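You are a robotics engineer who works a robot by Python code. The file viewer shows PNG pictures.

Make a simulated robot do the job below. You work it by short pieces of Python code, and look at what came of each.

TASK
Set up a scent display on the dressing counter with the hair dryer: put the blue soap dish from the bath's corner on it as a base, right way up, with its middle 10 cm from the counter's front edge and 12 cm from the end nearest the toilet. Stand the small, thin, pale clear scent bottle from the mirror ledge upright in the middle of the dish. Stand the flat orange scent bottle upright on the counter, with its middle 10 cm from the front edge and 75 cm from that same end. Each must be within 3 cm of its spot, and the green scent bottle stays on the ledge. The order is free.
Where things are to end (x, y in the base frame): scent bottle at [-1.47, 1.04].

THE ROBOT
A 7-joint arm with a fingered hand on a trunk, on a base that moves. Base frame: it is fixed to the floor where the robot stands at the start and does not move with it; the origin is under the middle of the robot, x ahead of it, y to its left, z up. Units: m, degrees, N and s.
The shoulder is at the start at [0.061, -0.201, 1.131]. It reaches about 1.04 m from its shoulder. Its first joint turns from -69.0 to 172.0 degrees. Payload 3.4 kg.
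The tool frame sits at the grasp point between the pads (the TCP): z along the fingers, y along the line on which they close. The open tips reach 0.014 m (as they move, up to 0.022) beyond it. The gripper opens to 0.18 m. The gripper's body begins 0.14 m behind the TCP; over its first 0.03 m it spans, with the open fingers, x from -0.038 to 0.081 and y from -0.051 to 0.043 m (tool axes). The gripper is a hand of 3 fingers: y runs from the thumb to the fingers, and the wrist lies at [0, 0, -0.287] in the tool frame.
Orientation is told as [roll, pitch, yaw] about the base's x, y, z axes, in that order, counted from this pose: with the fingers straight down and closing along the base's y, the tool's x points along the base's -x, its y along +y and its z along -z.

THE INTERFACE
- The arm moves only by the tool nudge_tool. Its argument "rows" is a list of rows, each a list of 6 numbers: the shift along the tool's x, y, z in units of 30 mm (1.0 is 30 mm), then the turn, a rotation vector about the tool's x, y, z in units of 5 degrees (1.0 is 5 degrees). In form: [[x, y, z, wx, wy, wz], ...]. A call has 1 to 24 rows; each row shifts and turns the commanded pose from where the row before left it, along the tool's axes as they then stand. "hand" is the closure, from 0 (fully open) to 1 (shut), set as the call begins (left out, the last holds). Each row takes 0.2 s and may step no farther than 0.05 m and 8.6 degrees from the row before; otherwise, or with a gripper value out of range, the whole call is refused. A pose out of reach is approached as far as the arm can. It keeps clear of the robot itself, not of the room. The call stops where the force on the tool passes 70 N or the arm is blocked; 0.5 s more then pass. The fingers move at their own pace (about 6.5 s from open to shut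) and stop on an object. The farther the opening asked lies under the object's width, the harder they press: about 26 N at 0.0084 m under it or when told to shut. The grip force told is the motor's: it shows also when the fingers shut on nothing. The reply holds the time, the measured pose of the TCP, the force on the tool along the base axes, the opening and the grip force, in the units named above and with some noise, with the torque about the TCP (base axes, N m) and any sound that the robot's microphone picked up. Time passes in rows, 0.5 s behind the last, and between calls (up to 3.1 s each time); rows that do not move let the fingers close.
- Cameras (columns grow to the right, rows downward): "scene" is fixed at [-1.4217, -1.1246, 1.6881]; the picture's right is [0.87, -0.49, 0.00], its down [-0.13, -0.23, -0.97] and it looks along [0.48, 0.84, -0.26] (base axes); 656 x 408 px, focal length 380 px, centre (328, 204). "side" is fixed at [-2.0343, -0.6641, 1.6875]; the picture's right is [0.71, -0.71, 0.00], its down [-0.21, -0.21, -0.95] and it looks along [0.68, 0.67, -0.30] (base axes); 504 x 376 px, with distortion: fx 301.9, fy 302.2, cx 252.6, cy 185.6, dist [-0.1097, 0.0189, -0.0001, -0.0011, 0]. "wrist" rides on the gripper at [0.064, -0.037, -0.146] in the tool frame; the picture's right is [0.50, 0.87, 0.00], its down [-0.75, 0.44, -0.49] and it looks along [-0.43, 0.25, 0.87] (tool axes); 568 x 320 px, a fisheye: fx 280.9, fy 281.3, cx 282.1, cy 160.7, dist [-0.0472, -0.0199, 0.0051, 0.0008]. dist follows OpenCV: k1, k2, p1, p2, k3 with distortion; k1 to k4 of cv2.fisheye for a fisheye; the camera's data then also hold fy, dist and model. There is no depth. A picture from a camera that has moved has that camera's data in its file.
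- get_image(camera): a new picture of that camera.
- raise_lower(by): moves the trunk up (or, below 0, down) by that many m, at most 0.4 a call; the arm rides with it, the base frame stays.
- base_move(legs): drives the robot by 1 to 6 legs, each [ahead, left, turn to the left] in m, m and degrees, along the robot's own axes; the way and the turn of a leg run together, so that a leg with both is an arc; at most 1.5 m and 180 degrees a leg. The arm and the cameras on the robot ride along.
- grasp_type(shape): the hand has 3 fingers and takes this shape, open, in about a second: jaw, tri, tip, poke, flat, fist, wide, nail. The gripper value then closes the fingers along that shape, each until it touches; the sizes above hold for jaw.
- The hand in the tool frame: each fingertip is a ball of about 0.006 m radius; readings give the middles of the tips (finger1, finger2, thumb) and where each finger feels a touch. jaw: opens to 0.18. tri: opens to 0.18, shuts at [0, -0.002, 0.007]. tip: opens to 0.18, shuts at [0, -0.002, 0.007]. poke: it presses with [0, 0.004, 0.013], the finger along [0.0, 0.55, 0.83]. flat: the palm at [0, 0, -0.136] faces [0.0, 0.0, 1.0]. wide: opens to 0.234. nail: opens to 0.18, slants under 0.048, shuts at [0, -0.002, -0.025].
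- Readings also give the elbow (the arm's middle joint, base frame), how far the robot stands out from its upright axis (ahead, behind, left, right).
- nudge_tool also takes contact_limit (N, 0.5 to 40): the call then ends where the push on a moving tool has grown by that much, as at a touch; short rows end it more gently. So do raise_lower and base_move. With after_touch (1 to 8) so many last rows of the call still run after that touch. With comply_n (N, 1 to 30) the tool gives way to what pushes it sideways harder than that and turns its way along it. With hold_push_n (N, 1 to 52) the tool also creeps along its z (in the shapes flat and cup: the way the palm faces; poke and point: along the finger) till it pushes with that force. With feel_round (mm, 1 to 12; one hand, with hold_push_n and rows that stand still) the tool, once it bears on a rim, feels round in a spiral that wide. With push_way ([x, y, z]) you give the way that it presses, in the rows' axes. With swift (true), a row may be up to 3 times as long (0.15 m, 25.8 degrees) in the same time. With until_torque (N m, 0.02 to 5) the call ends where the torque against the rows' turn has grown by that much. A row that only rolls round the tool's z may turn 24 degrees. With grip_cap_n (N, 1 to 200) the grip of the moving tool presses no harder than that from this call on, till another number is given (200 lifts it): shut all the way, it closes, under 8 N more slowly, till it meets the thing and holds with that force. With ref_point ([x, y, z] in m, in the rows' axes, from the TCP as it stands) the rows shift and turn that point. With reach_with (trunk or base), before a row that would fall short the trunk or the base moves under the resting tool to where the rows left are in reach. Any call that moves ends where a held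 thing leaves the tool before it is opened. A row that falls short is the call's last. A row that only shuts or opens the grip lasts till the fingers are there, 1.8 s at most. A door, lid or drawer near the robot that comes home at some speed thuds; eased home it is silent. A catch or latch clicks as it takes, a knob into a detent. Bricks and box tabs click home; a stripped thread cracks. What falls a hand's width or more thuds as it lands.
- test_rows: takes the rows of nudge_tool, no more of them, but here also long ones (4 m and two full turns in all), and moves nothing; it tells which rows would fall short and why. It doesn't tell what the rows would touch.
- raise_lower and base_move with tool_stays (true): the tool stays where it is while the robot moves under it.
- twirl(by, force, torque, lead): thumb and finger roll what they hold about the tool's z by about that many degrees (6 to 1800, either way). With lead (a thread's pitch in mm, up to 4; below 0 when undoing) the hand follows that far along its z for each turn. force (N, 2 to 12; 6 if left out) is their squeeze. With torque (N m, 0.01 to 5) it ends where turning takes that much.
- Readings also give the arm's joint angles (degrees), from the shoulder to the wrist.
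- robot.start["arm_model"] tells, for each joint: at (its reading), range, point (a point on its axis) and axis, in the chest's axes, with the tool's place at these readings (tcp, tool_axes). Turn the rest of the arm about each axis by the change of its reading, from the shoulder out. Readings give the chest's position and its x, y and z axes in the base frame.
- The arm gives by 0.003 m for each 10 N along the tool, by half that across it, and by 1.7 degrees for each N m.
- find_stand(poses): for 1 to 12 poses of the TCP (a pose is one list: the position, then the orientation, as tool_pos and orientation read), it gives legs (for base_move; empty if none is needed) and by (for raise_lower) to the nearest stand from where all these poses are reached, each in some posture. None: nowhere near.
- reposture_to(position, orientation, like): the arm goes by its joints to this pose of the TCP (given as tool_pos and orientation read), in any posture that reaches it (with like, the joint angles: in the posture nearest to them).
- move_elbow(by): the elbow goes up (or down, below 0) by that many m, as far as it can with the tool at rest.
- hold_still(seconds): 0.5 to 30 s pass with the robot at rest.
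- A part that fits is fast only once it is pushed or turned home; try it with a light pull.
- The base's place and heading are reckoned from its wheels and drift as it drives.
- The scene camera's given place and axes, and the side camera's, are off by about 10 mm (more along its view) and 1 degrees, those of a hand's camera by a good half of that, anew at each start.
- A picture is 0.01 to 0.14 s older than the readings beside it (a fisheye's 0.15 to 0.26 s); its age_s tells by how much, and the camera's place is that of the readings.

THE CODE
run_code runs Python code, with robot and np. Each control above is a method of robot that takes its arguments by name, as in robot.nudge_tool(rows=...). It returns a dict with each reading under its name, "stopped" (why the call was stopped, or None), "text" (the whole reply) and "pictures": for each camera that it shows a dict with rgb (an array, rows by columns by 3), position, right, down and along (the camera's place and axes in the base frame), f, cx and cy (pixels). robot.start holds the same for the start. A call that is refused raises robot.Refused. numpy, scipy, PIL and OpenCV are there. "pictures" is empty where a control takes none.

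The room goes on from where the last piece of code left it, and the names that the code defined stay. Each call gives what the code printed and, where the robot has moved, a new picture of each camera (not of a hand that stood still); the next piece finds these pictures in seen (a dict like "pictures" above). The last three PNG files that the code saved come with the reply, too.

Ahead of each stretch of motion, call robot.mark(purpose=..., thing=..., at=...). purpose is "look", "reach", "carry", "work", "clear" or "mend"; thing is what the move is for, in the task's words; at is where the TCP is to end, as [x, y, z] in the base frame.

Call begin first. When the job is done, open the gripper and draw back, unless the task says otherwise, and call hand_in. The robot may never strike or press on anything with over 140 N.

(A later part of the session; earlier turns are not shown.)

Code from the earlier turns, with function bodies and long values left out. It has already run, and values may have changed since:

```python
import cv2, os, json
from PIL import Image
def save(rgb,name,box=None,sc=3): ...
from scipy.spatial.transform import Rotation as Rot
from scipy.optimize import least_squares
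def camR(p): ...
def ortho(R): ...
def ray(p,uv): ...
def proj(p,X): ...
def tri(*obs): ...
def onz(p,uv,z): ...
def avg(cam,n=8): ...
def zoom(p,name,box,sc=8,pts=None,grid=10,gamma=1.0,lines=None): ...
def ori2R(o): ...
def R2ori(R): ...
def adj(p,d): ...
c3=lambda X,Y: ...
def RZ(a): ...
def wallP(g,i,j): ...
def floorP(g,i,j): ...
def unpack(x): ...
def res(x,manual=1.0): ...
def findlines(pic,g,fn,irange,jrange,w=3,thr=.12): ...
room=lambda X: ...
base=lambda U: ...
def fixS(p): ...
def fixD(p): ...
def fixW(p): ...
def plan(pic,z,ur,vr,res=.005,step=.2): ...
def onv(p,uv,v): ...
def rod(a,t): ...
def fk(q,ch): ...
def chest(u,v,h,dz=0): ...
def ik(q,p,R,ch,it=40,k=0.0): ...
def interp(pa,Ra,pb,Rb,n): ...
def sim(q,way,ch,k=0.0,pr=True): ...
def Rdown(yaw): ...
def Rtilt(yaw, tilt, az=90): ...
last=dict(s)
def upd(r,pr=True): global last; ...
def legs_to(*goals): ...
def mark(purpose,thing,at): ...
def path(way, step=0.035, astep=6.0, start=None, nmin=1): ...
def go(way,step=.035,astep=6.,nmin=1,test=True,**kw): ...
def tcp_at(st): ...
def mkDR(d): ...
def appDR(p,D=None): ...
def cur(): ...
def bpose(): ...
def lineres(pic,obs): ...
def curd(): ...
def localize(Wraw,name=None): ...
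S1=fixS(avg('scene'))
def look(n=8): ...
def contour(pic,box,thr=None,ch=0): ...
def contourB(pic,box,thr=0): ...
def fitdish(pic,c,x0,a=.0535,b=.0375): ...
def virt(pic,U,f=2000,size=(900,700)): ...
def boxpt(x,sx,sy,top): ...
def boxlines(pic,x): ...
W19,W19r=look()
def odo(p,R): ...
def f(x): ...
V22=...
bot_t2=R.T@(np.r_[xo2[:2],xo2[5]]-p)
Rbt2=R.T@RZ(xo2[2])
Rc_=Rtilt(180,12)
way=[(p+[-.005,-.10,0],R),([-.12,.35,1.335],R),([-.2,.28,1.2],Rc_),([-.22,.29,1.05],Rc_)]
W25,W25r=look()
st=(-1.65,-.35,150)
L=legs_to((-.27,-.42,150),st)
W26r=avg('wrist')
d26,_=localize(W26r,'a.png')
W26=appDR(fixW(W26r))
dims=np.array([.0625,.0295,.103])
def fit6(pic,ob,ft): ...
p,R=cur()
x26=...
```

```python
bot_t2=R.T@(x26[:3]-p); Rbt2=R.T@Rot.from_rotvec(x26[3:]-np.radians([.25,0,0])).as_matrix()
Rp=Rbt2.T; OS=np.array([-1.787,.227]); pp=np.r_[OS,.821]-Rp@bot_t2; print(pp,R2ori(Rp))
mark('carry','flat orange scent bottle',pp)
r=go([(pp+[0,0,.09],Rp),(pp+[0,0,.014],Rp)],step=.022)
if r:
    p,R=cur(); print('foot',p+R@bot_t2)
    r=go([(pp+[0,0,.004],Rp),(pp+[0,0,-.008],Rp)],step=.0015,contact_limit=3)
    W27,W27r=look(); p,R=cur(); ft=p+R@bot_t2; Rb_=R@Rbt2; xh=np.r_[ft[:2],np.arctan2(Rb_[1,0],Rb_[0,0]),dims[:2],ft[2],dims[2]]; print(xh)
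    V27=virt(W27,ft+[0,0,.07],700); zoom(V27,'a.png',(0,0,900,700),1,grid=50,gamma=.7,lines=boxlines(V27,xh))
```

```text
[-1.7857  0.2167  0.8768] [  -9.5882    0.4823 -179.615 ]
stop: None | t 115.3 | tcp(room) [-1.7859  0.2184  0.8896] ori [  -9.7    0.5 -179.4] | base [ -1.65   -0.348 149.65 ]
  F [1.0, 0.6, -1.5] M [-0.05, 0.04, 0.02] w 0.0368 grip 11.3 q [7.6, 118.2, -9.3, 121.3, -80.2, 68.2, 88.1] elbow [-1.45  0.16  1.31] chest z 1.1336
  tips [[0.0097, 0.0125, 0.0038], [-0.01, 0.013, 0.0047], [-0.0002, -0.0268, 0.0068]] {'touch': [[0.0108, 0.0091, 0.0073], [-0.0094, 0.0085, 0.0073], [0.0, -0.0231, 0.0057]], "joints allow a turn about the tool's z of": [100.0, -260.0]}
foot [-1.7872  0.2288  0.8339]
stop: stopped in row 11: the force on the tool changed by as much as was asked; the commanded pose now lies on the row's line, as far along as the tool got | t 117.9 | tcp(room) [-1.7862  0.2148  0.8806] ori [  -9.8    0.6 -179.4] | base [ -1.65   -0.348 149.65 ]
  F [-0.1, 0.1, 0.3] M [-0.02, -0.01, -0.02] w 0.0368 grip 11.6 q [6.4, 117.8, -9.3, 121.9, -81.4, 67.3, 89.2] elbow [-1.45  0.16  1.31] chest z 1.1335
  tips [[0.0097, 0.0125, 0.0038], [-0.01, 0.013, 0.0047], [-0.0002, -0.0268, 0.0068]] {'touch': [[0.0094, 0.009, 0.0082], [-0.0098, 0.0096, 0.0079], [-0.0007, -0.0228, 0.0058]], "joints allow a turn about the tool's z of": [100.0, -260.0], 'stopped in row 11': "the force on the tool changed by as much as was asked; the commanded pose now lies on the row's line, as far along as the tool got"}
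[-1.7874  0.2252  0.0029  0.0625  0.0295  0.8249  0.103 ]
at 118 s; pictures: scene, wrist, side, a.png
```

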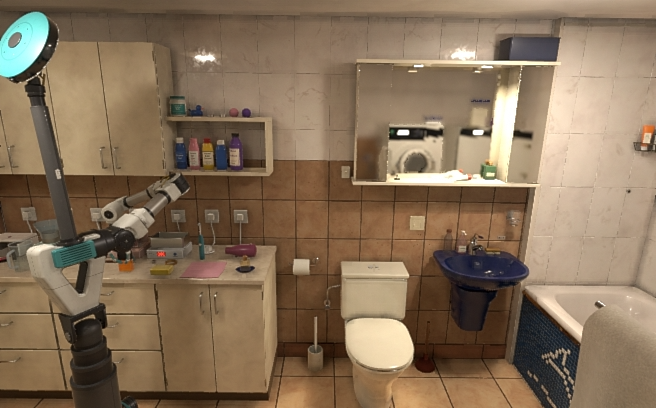

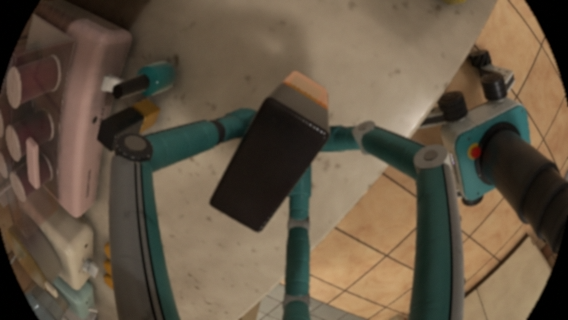

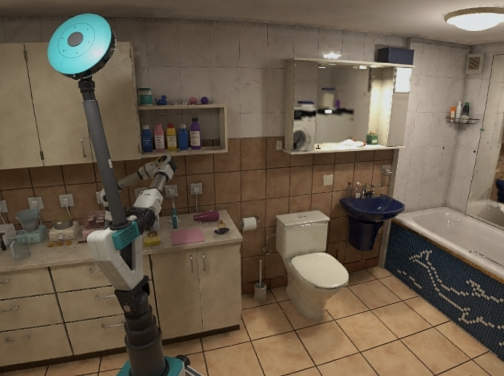

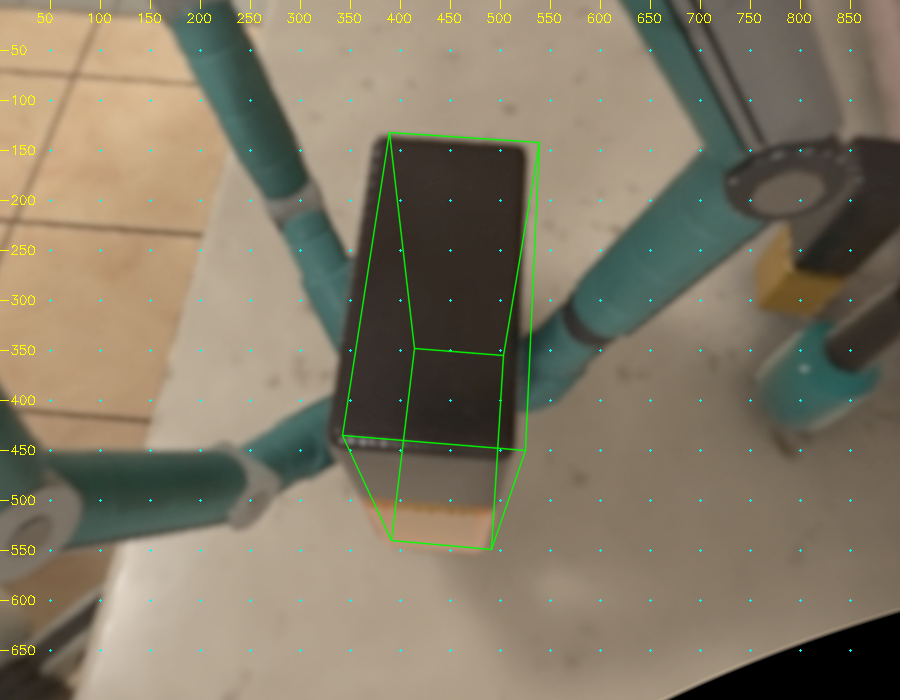

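```python
p,R=cur(); mark('clear','flat orange scent bottle',p)
r=upd(robot.nudge_tool(rows=[[0]*6]*6,hand=.55))
W28,W28r=look()
V28=virt(W28,ft+[0,0,.07],700); zoom(V28,'a.png',(0,0,900,700),1,grid=50,gamma=.7,lines=boxlines(V28,xh))
p,R=cur(); print((p+np.array(last['fingertips'])@R.T-ft))
```

```text
stop: None | t 119.9 | tcp(room) [-1.7863  0.2151  0.8807] ori [  -9.2    0.5 -179.9] | base [ -1.65   -0.348 149.65 ]
  F [0.3, -0.3, 0.8] M [0.01, -0.01, 0.02] w 0.0816 grip 0.0 q [6.4, 117.6, -9.3, 121.4, -80.8, 67.5, 89.0] elbow [-1.45  0.16  1.31] chest z 1.1336
  tips [[0.0409, 0.024, 0.0073], [-0.0416, 0.0238, 0.0064], [-0.0001, -0.047, 0.0068]] {'mean force': [0.0, 0.06, -0.13], "joints allow a turn about the tool's z of": [100.0, -260.0]}
[[ 0.042  -0.0326  0.0451]
 [-0.0405 -0.0326  0.0453]
 [ 0.0009  0.0374  0.0566]]
at 120 s; pictures: scene, wrist, side, a.png
```

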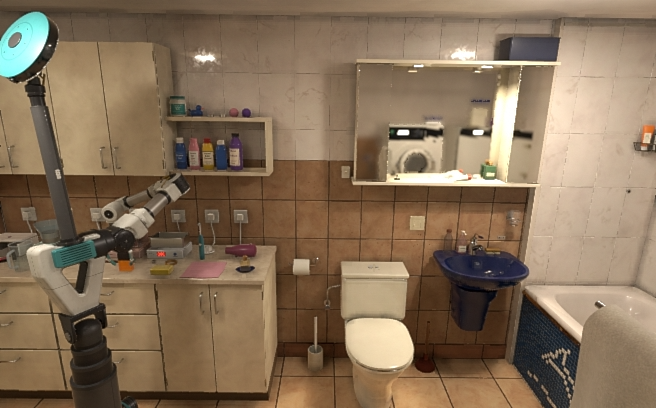

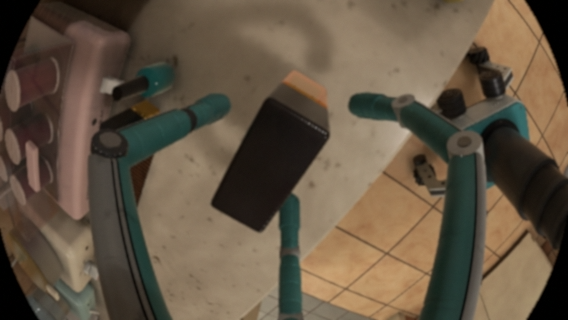

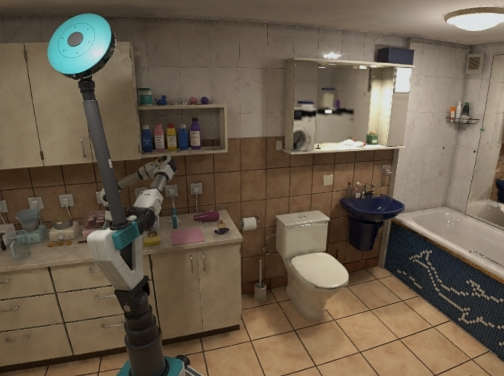

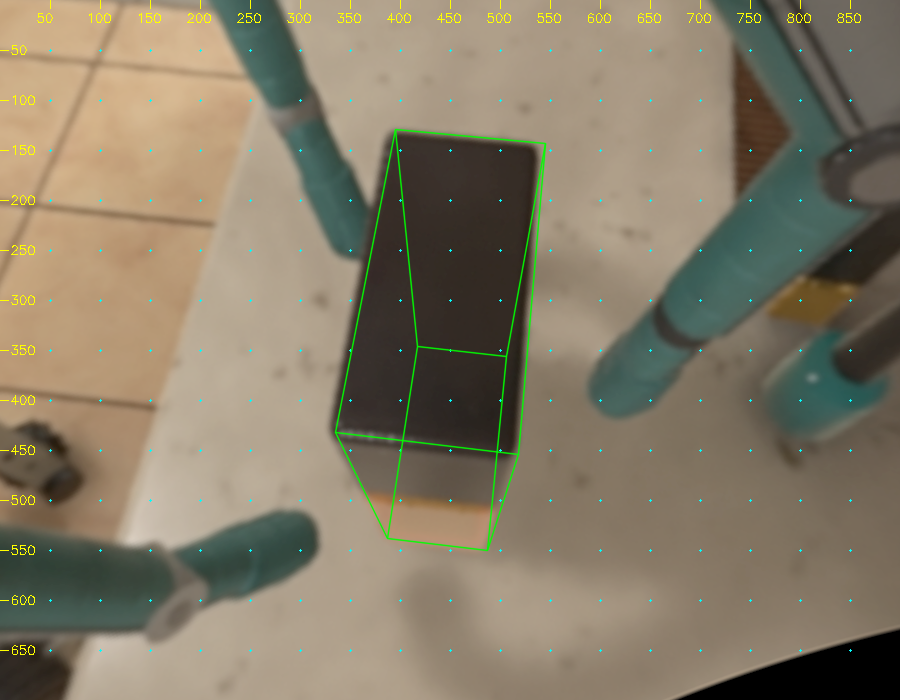

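```python
p,R=cur(); end=p+[0,-.06,.22]; mark('clear','flat orange scent bottle',end)
r=go([(p+[0,0,.08],R),(p+[0,0,.15],R),(end,R)],step=.025,hand=.3)
Sf=fixS(avg('scene')); Df=fixD(avg('side')); Wf,_=look()
zoom(Sf,'a.png',(100,225,290,290),9,gamma=.85)
Image.fromarray(np.hstack([plan(Wf,.82,(-1.95,-1.6),(.05,.4),.0005,.05),plan(W19,.83,(-1.33,-.98),(.05,.4),.0005,.05)])).save('b.png')
Image.fromarray(cv2.resize(np.vstack([S1['rgb'][90:300,0:560],Sf['rgb'][90:300,0:560]]),None,fx=3,fy=3,interpolation=cv2.INTER_CUBIC)).save('c.png')
```

```text
stop: None | t 122.6 | tcp(room) [-1.784   0.1551  1.0993] ori [  -9.2    0.5 -179.9] | base [ -1.65   -0.348 149.65 ]
  F [-0.2, -1.0, 0.8] M [0.03, -0.03, -0.01] w 0.1254 grip 0.2 q [21.8, 131.3, 3.0, 116.7, -55.4, 87.0, 81.6] elbow [-1.42  0.08  1.39] chest z 1.1338
  tips [[0.0599, 0.0338, 0.0077], [-0.06, 0.0349, 0.007], [-0.0007, -0.069, 0.007]] {"joints allow a turn about the tool's z of": [100.0, -260.0]}
at 123 s; pictures: scene, wrist, side, a.png, b.png, c.png
```

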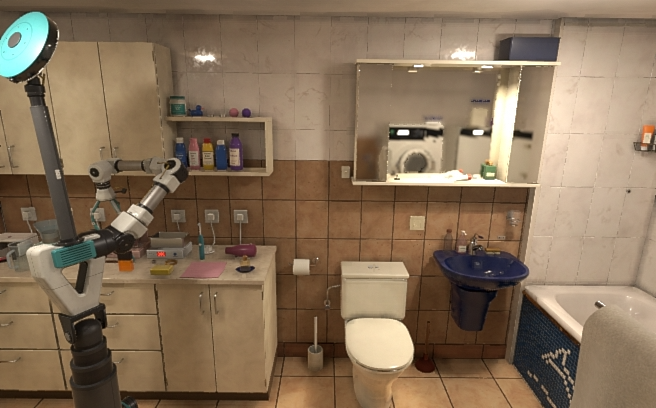

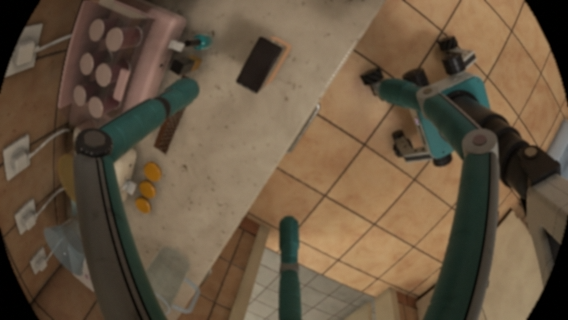

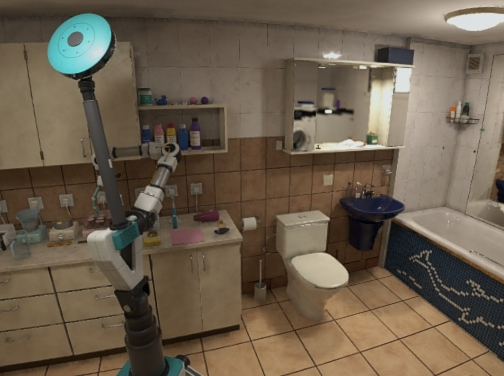

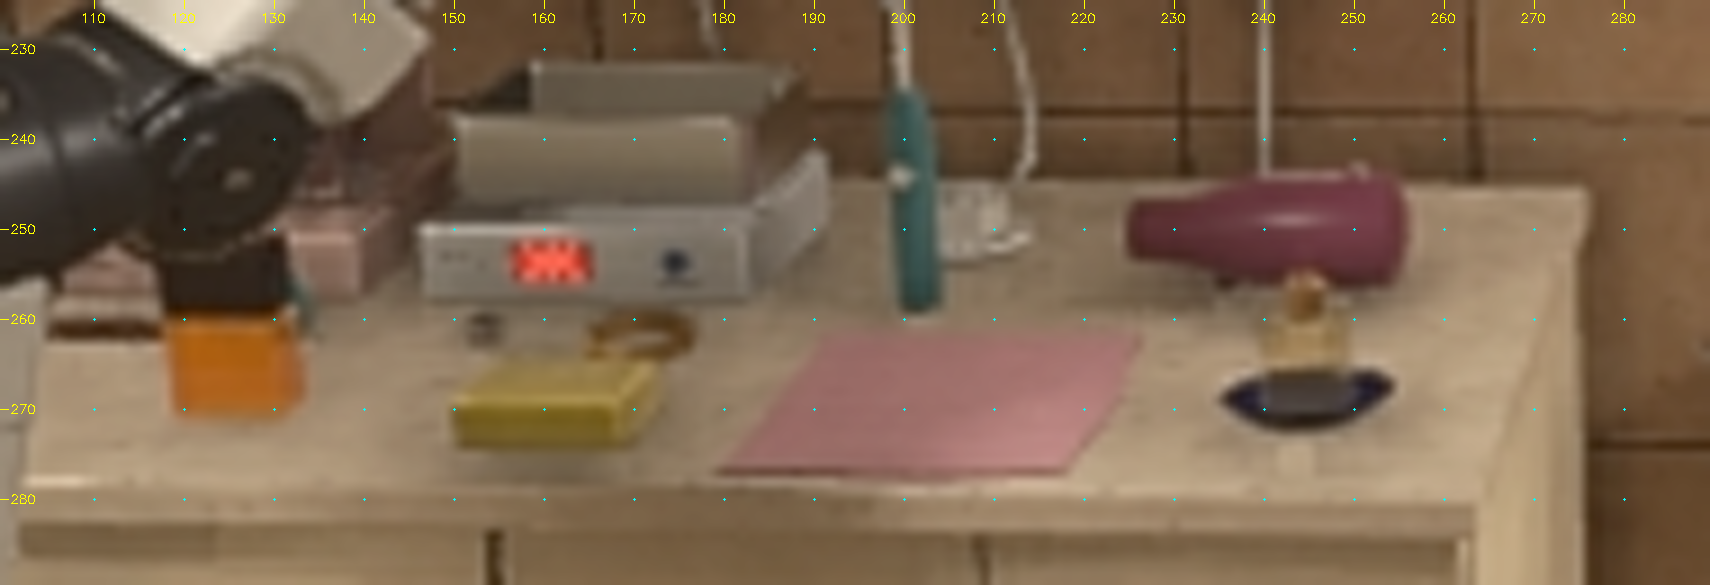

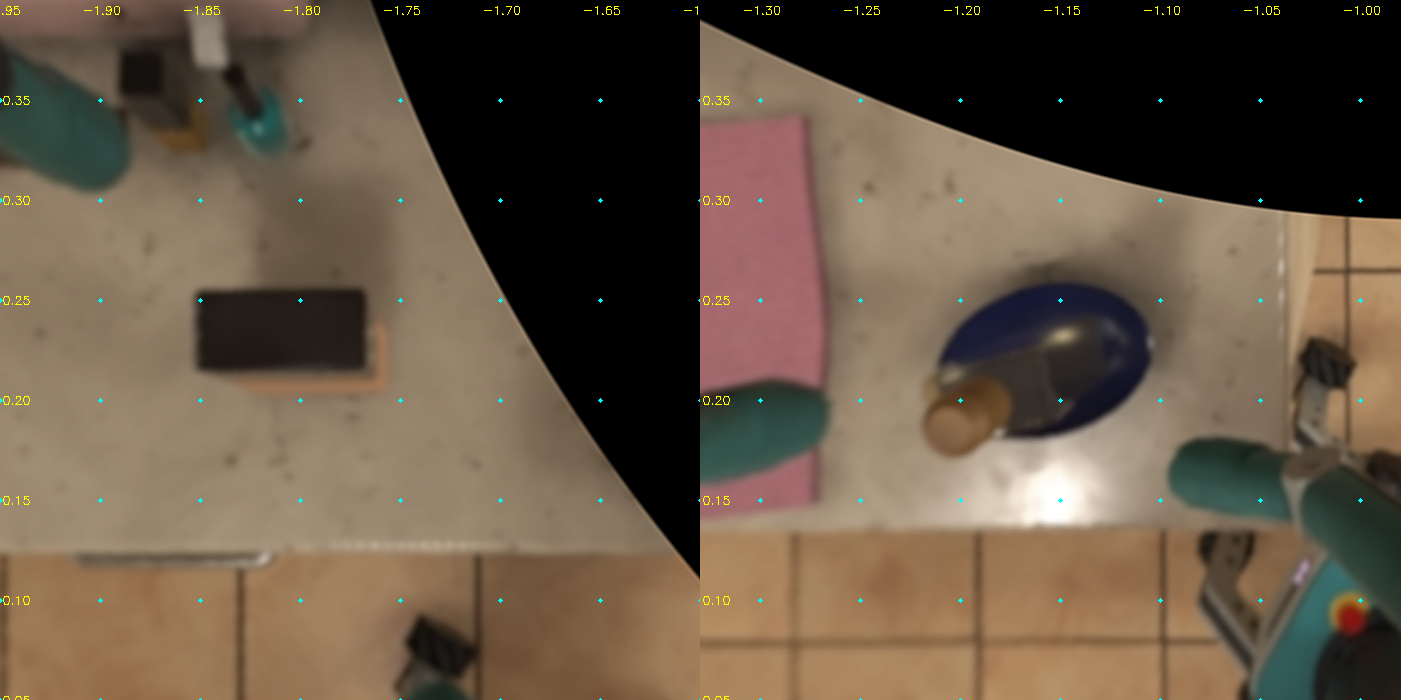

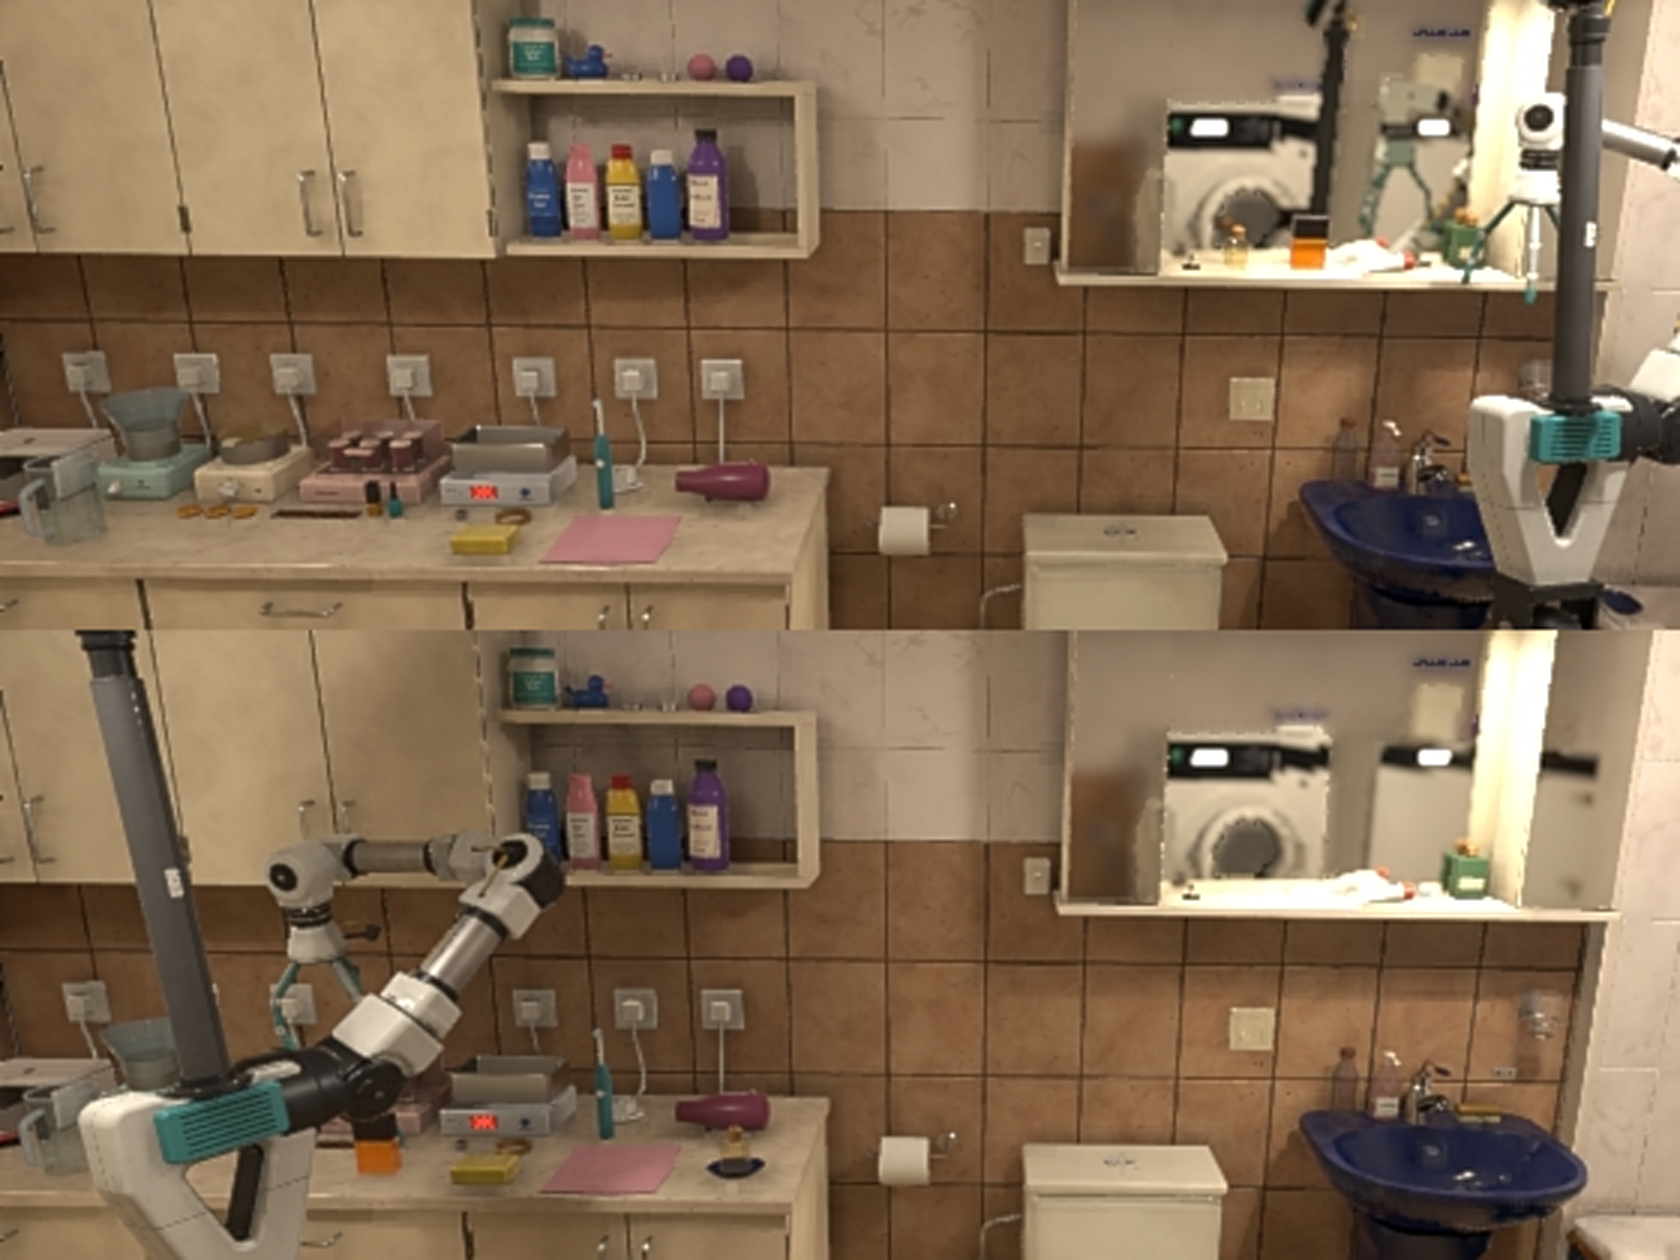

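Request:
hand_in()

```text
Handed in.
```

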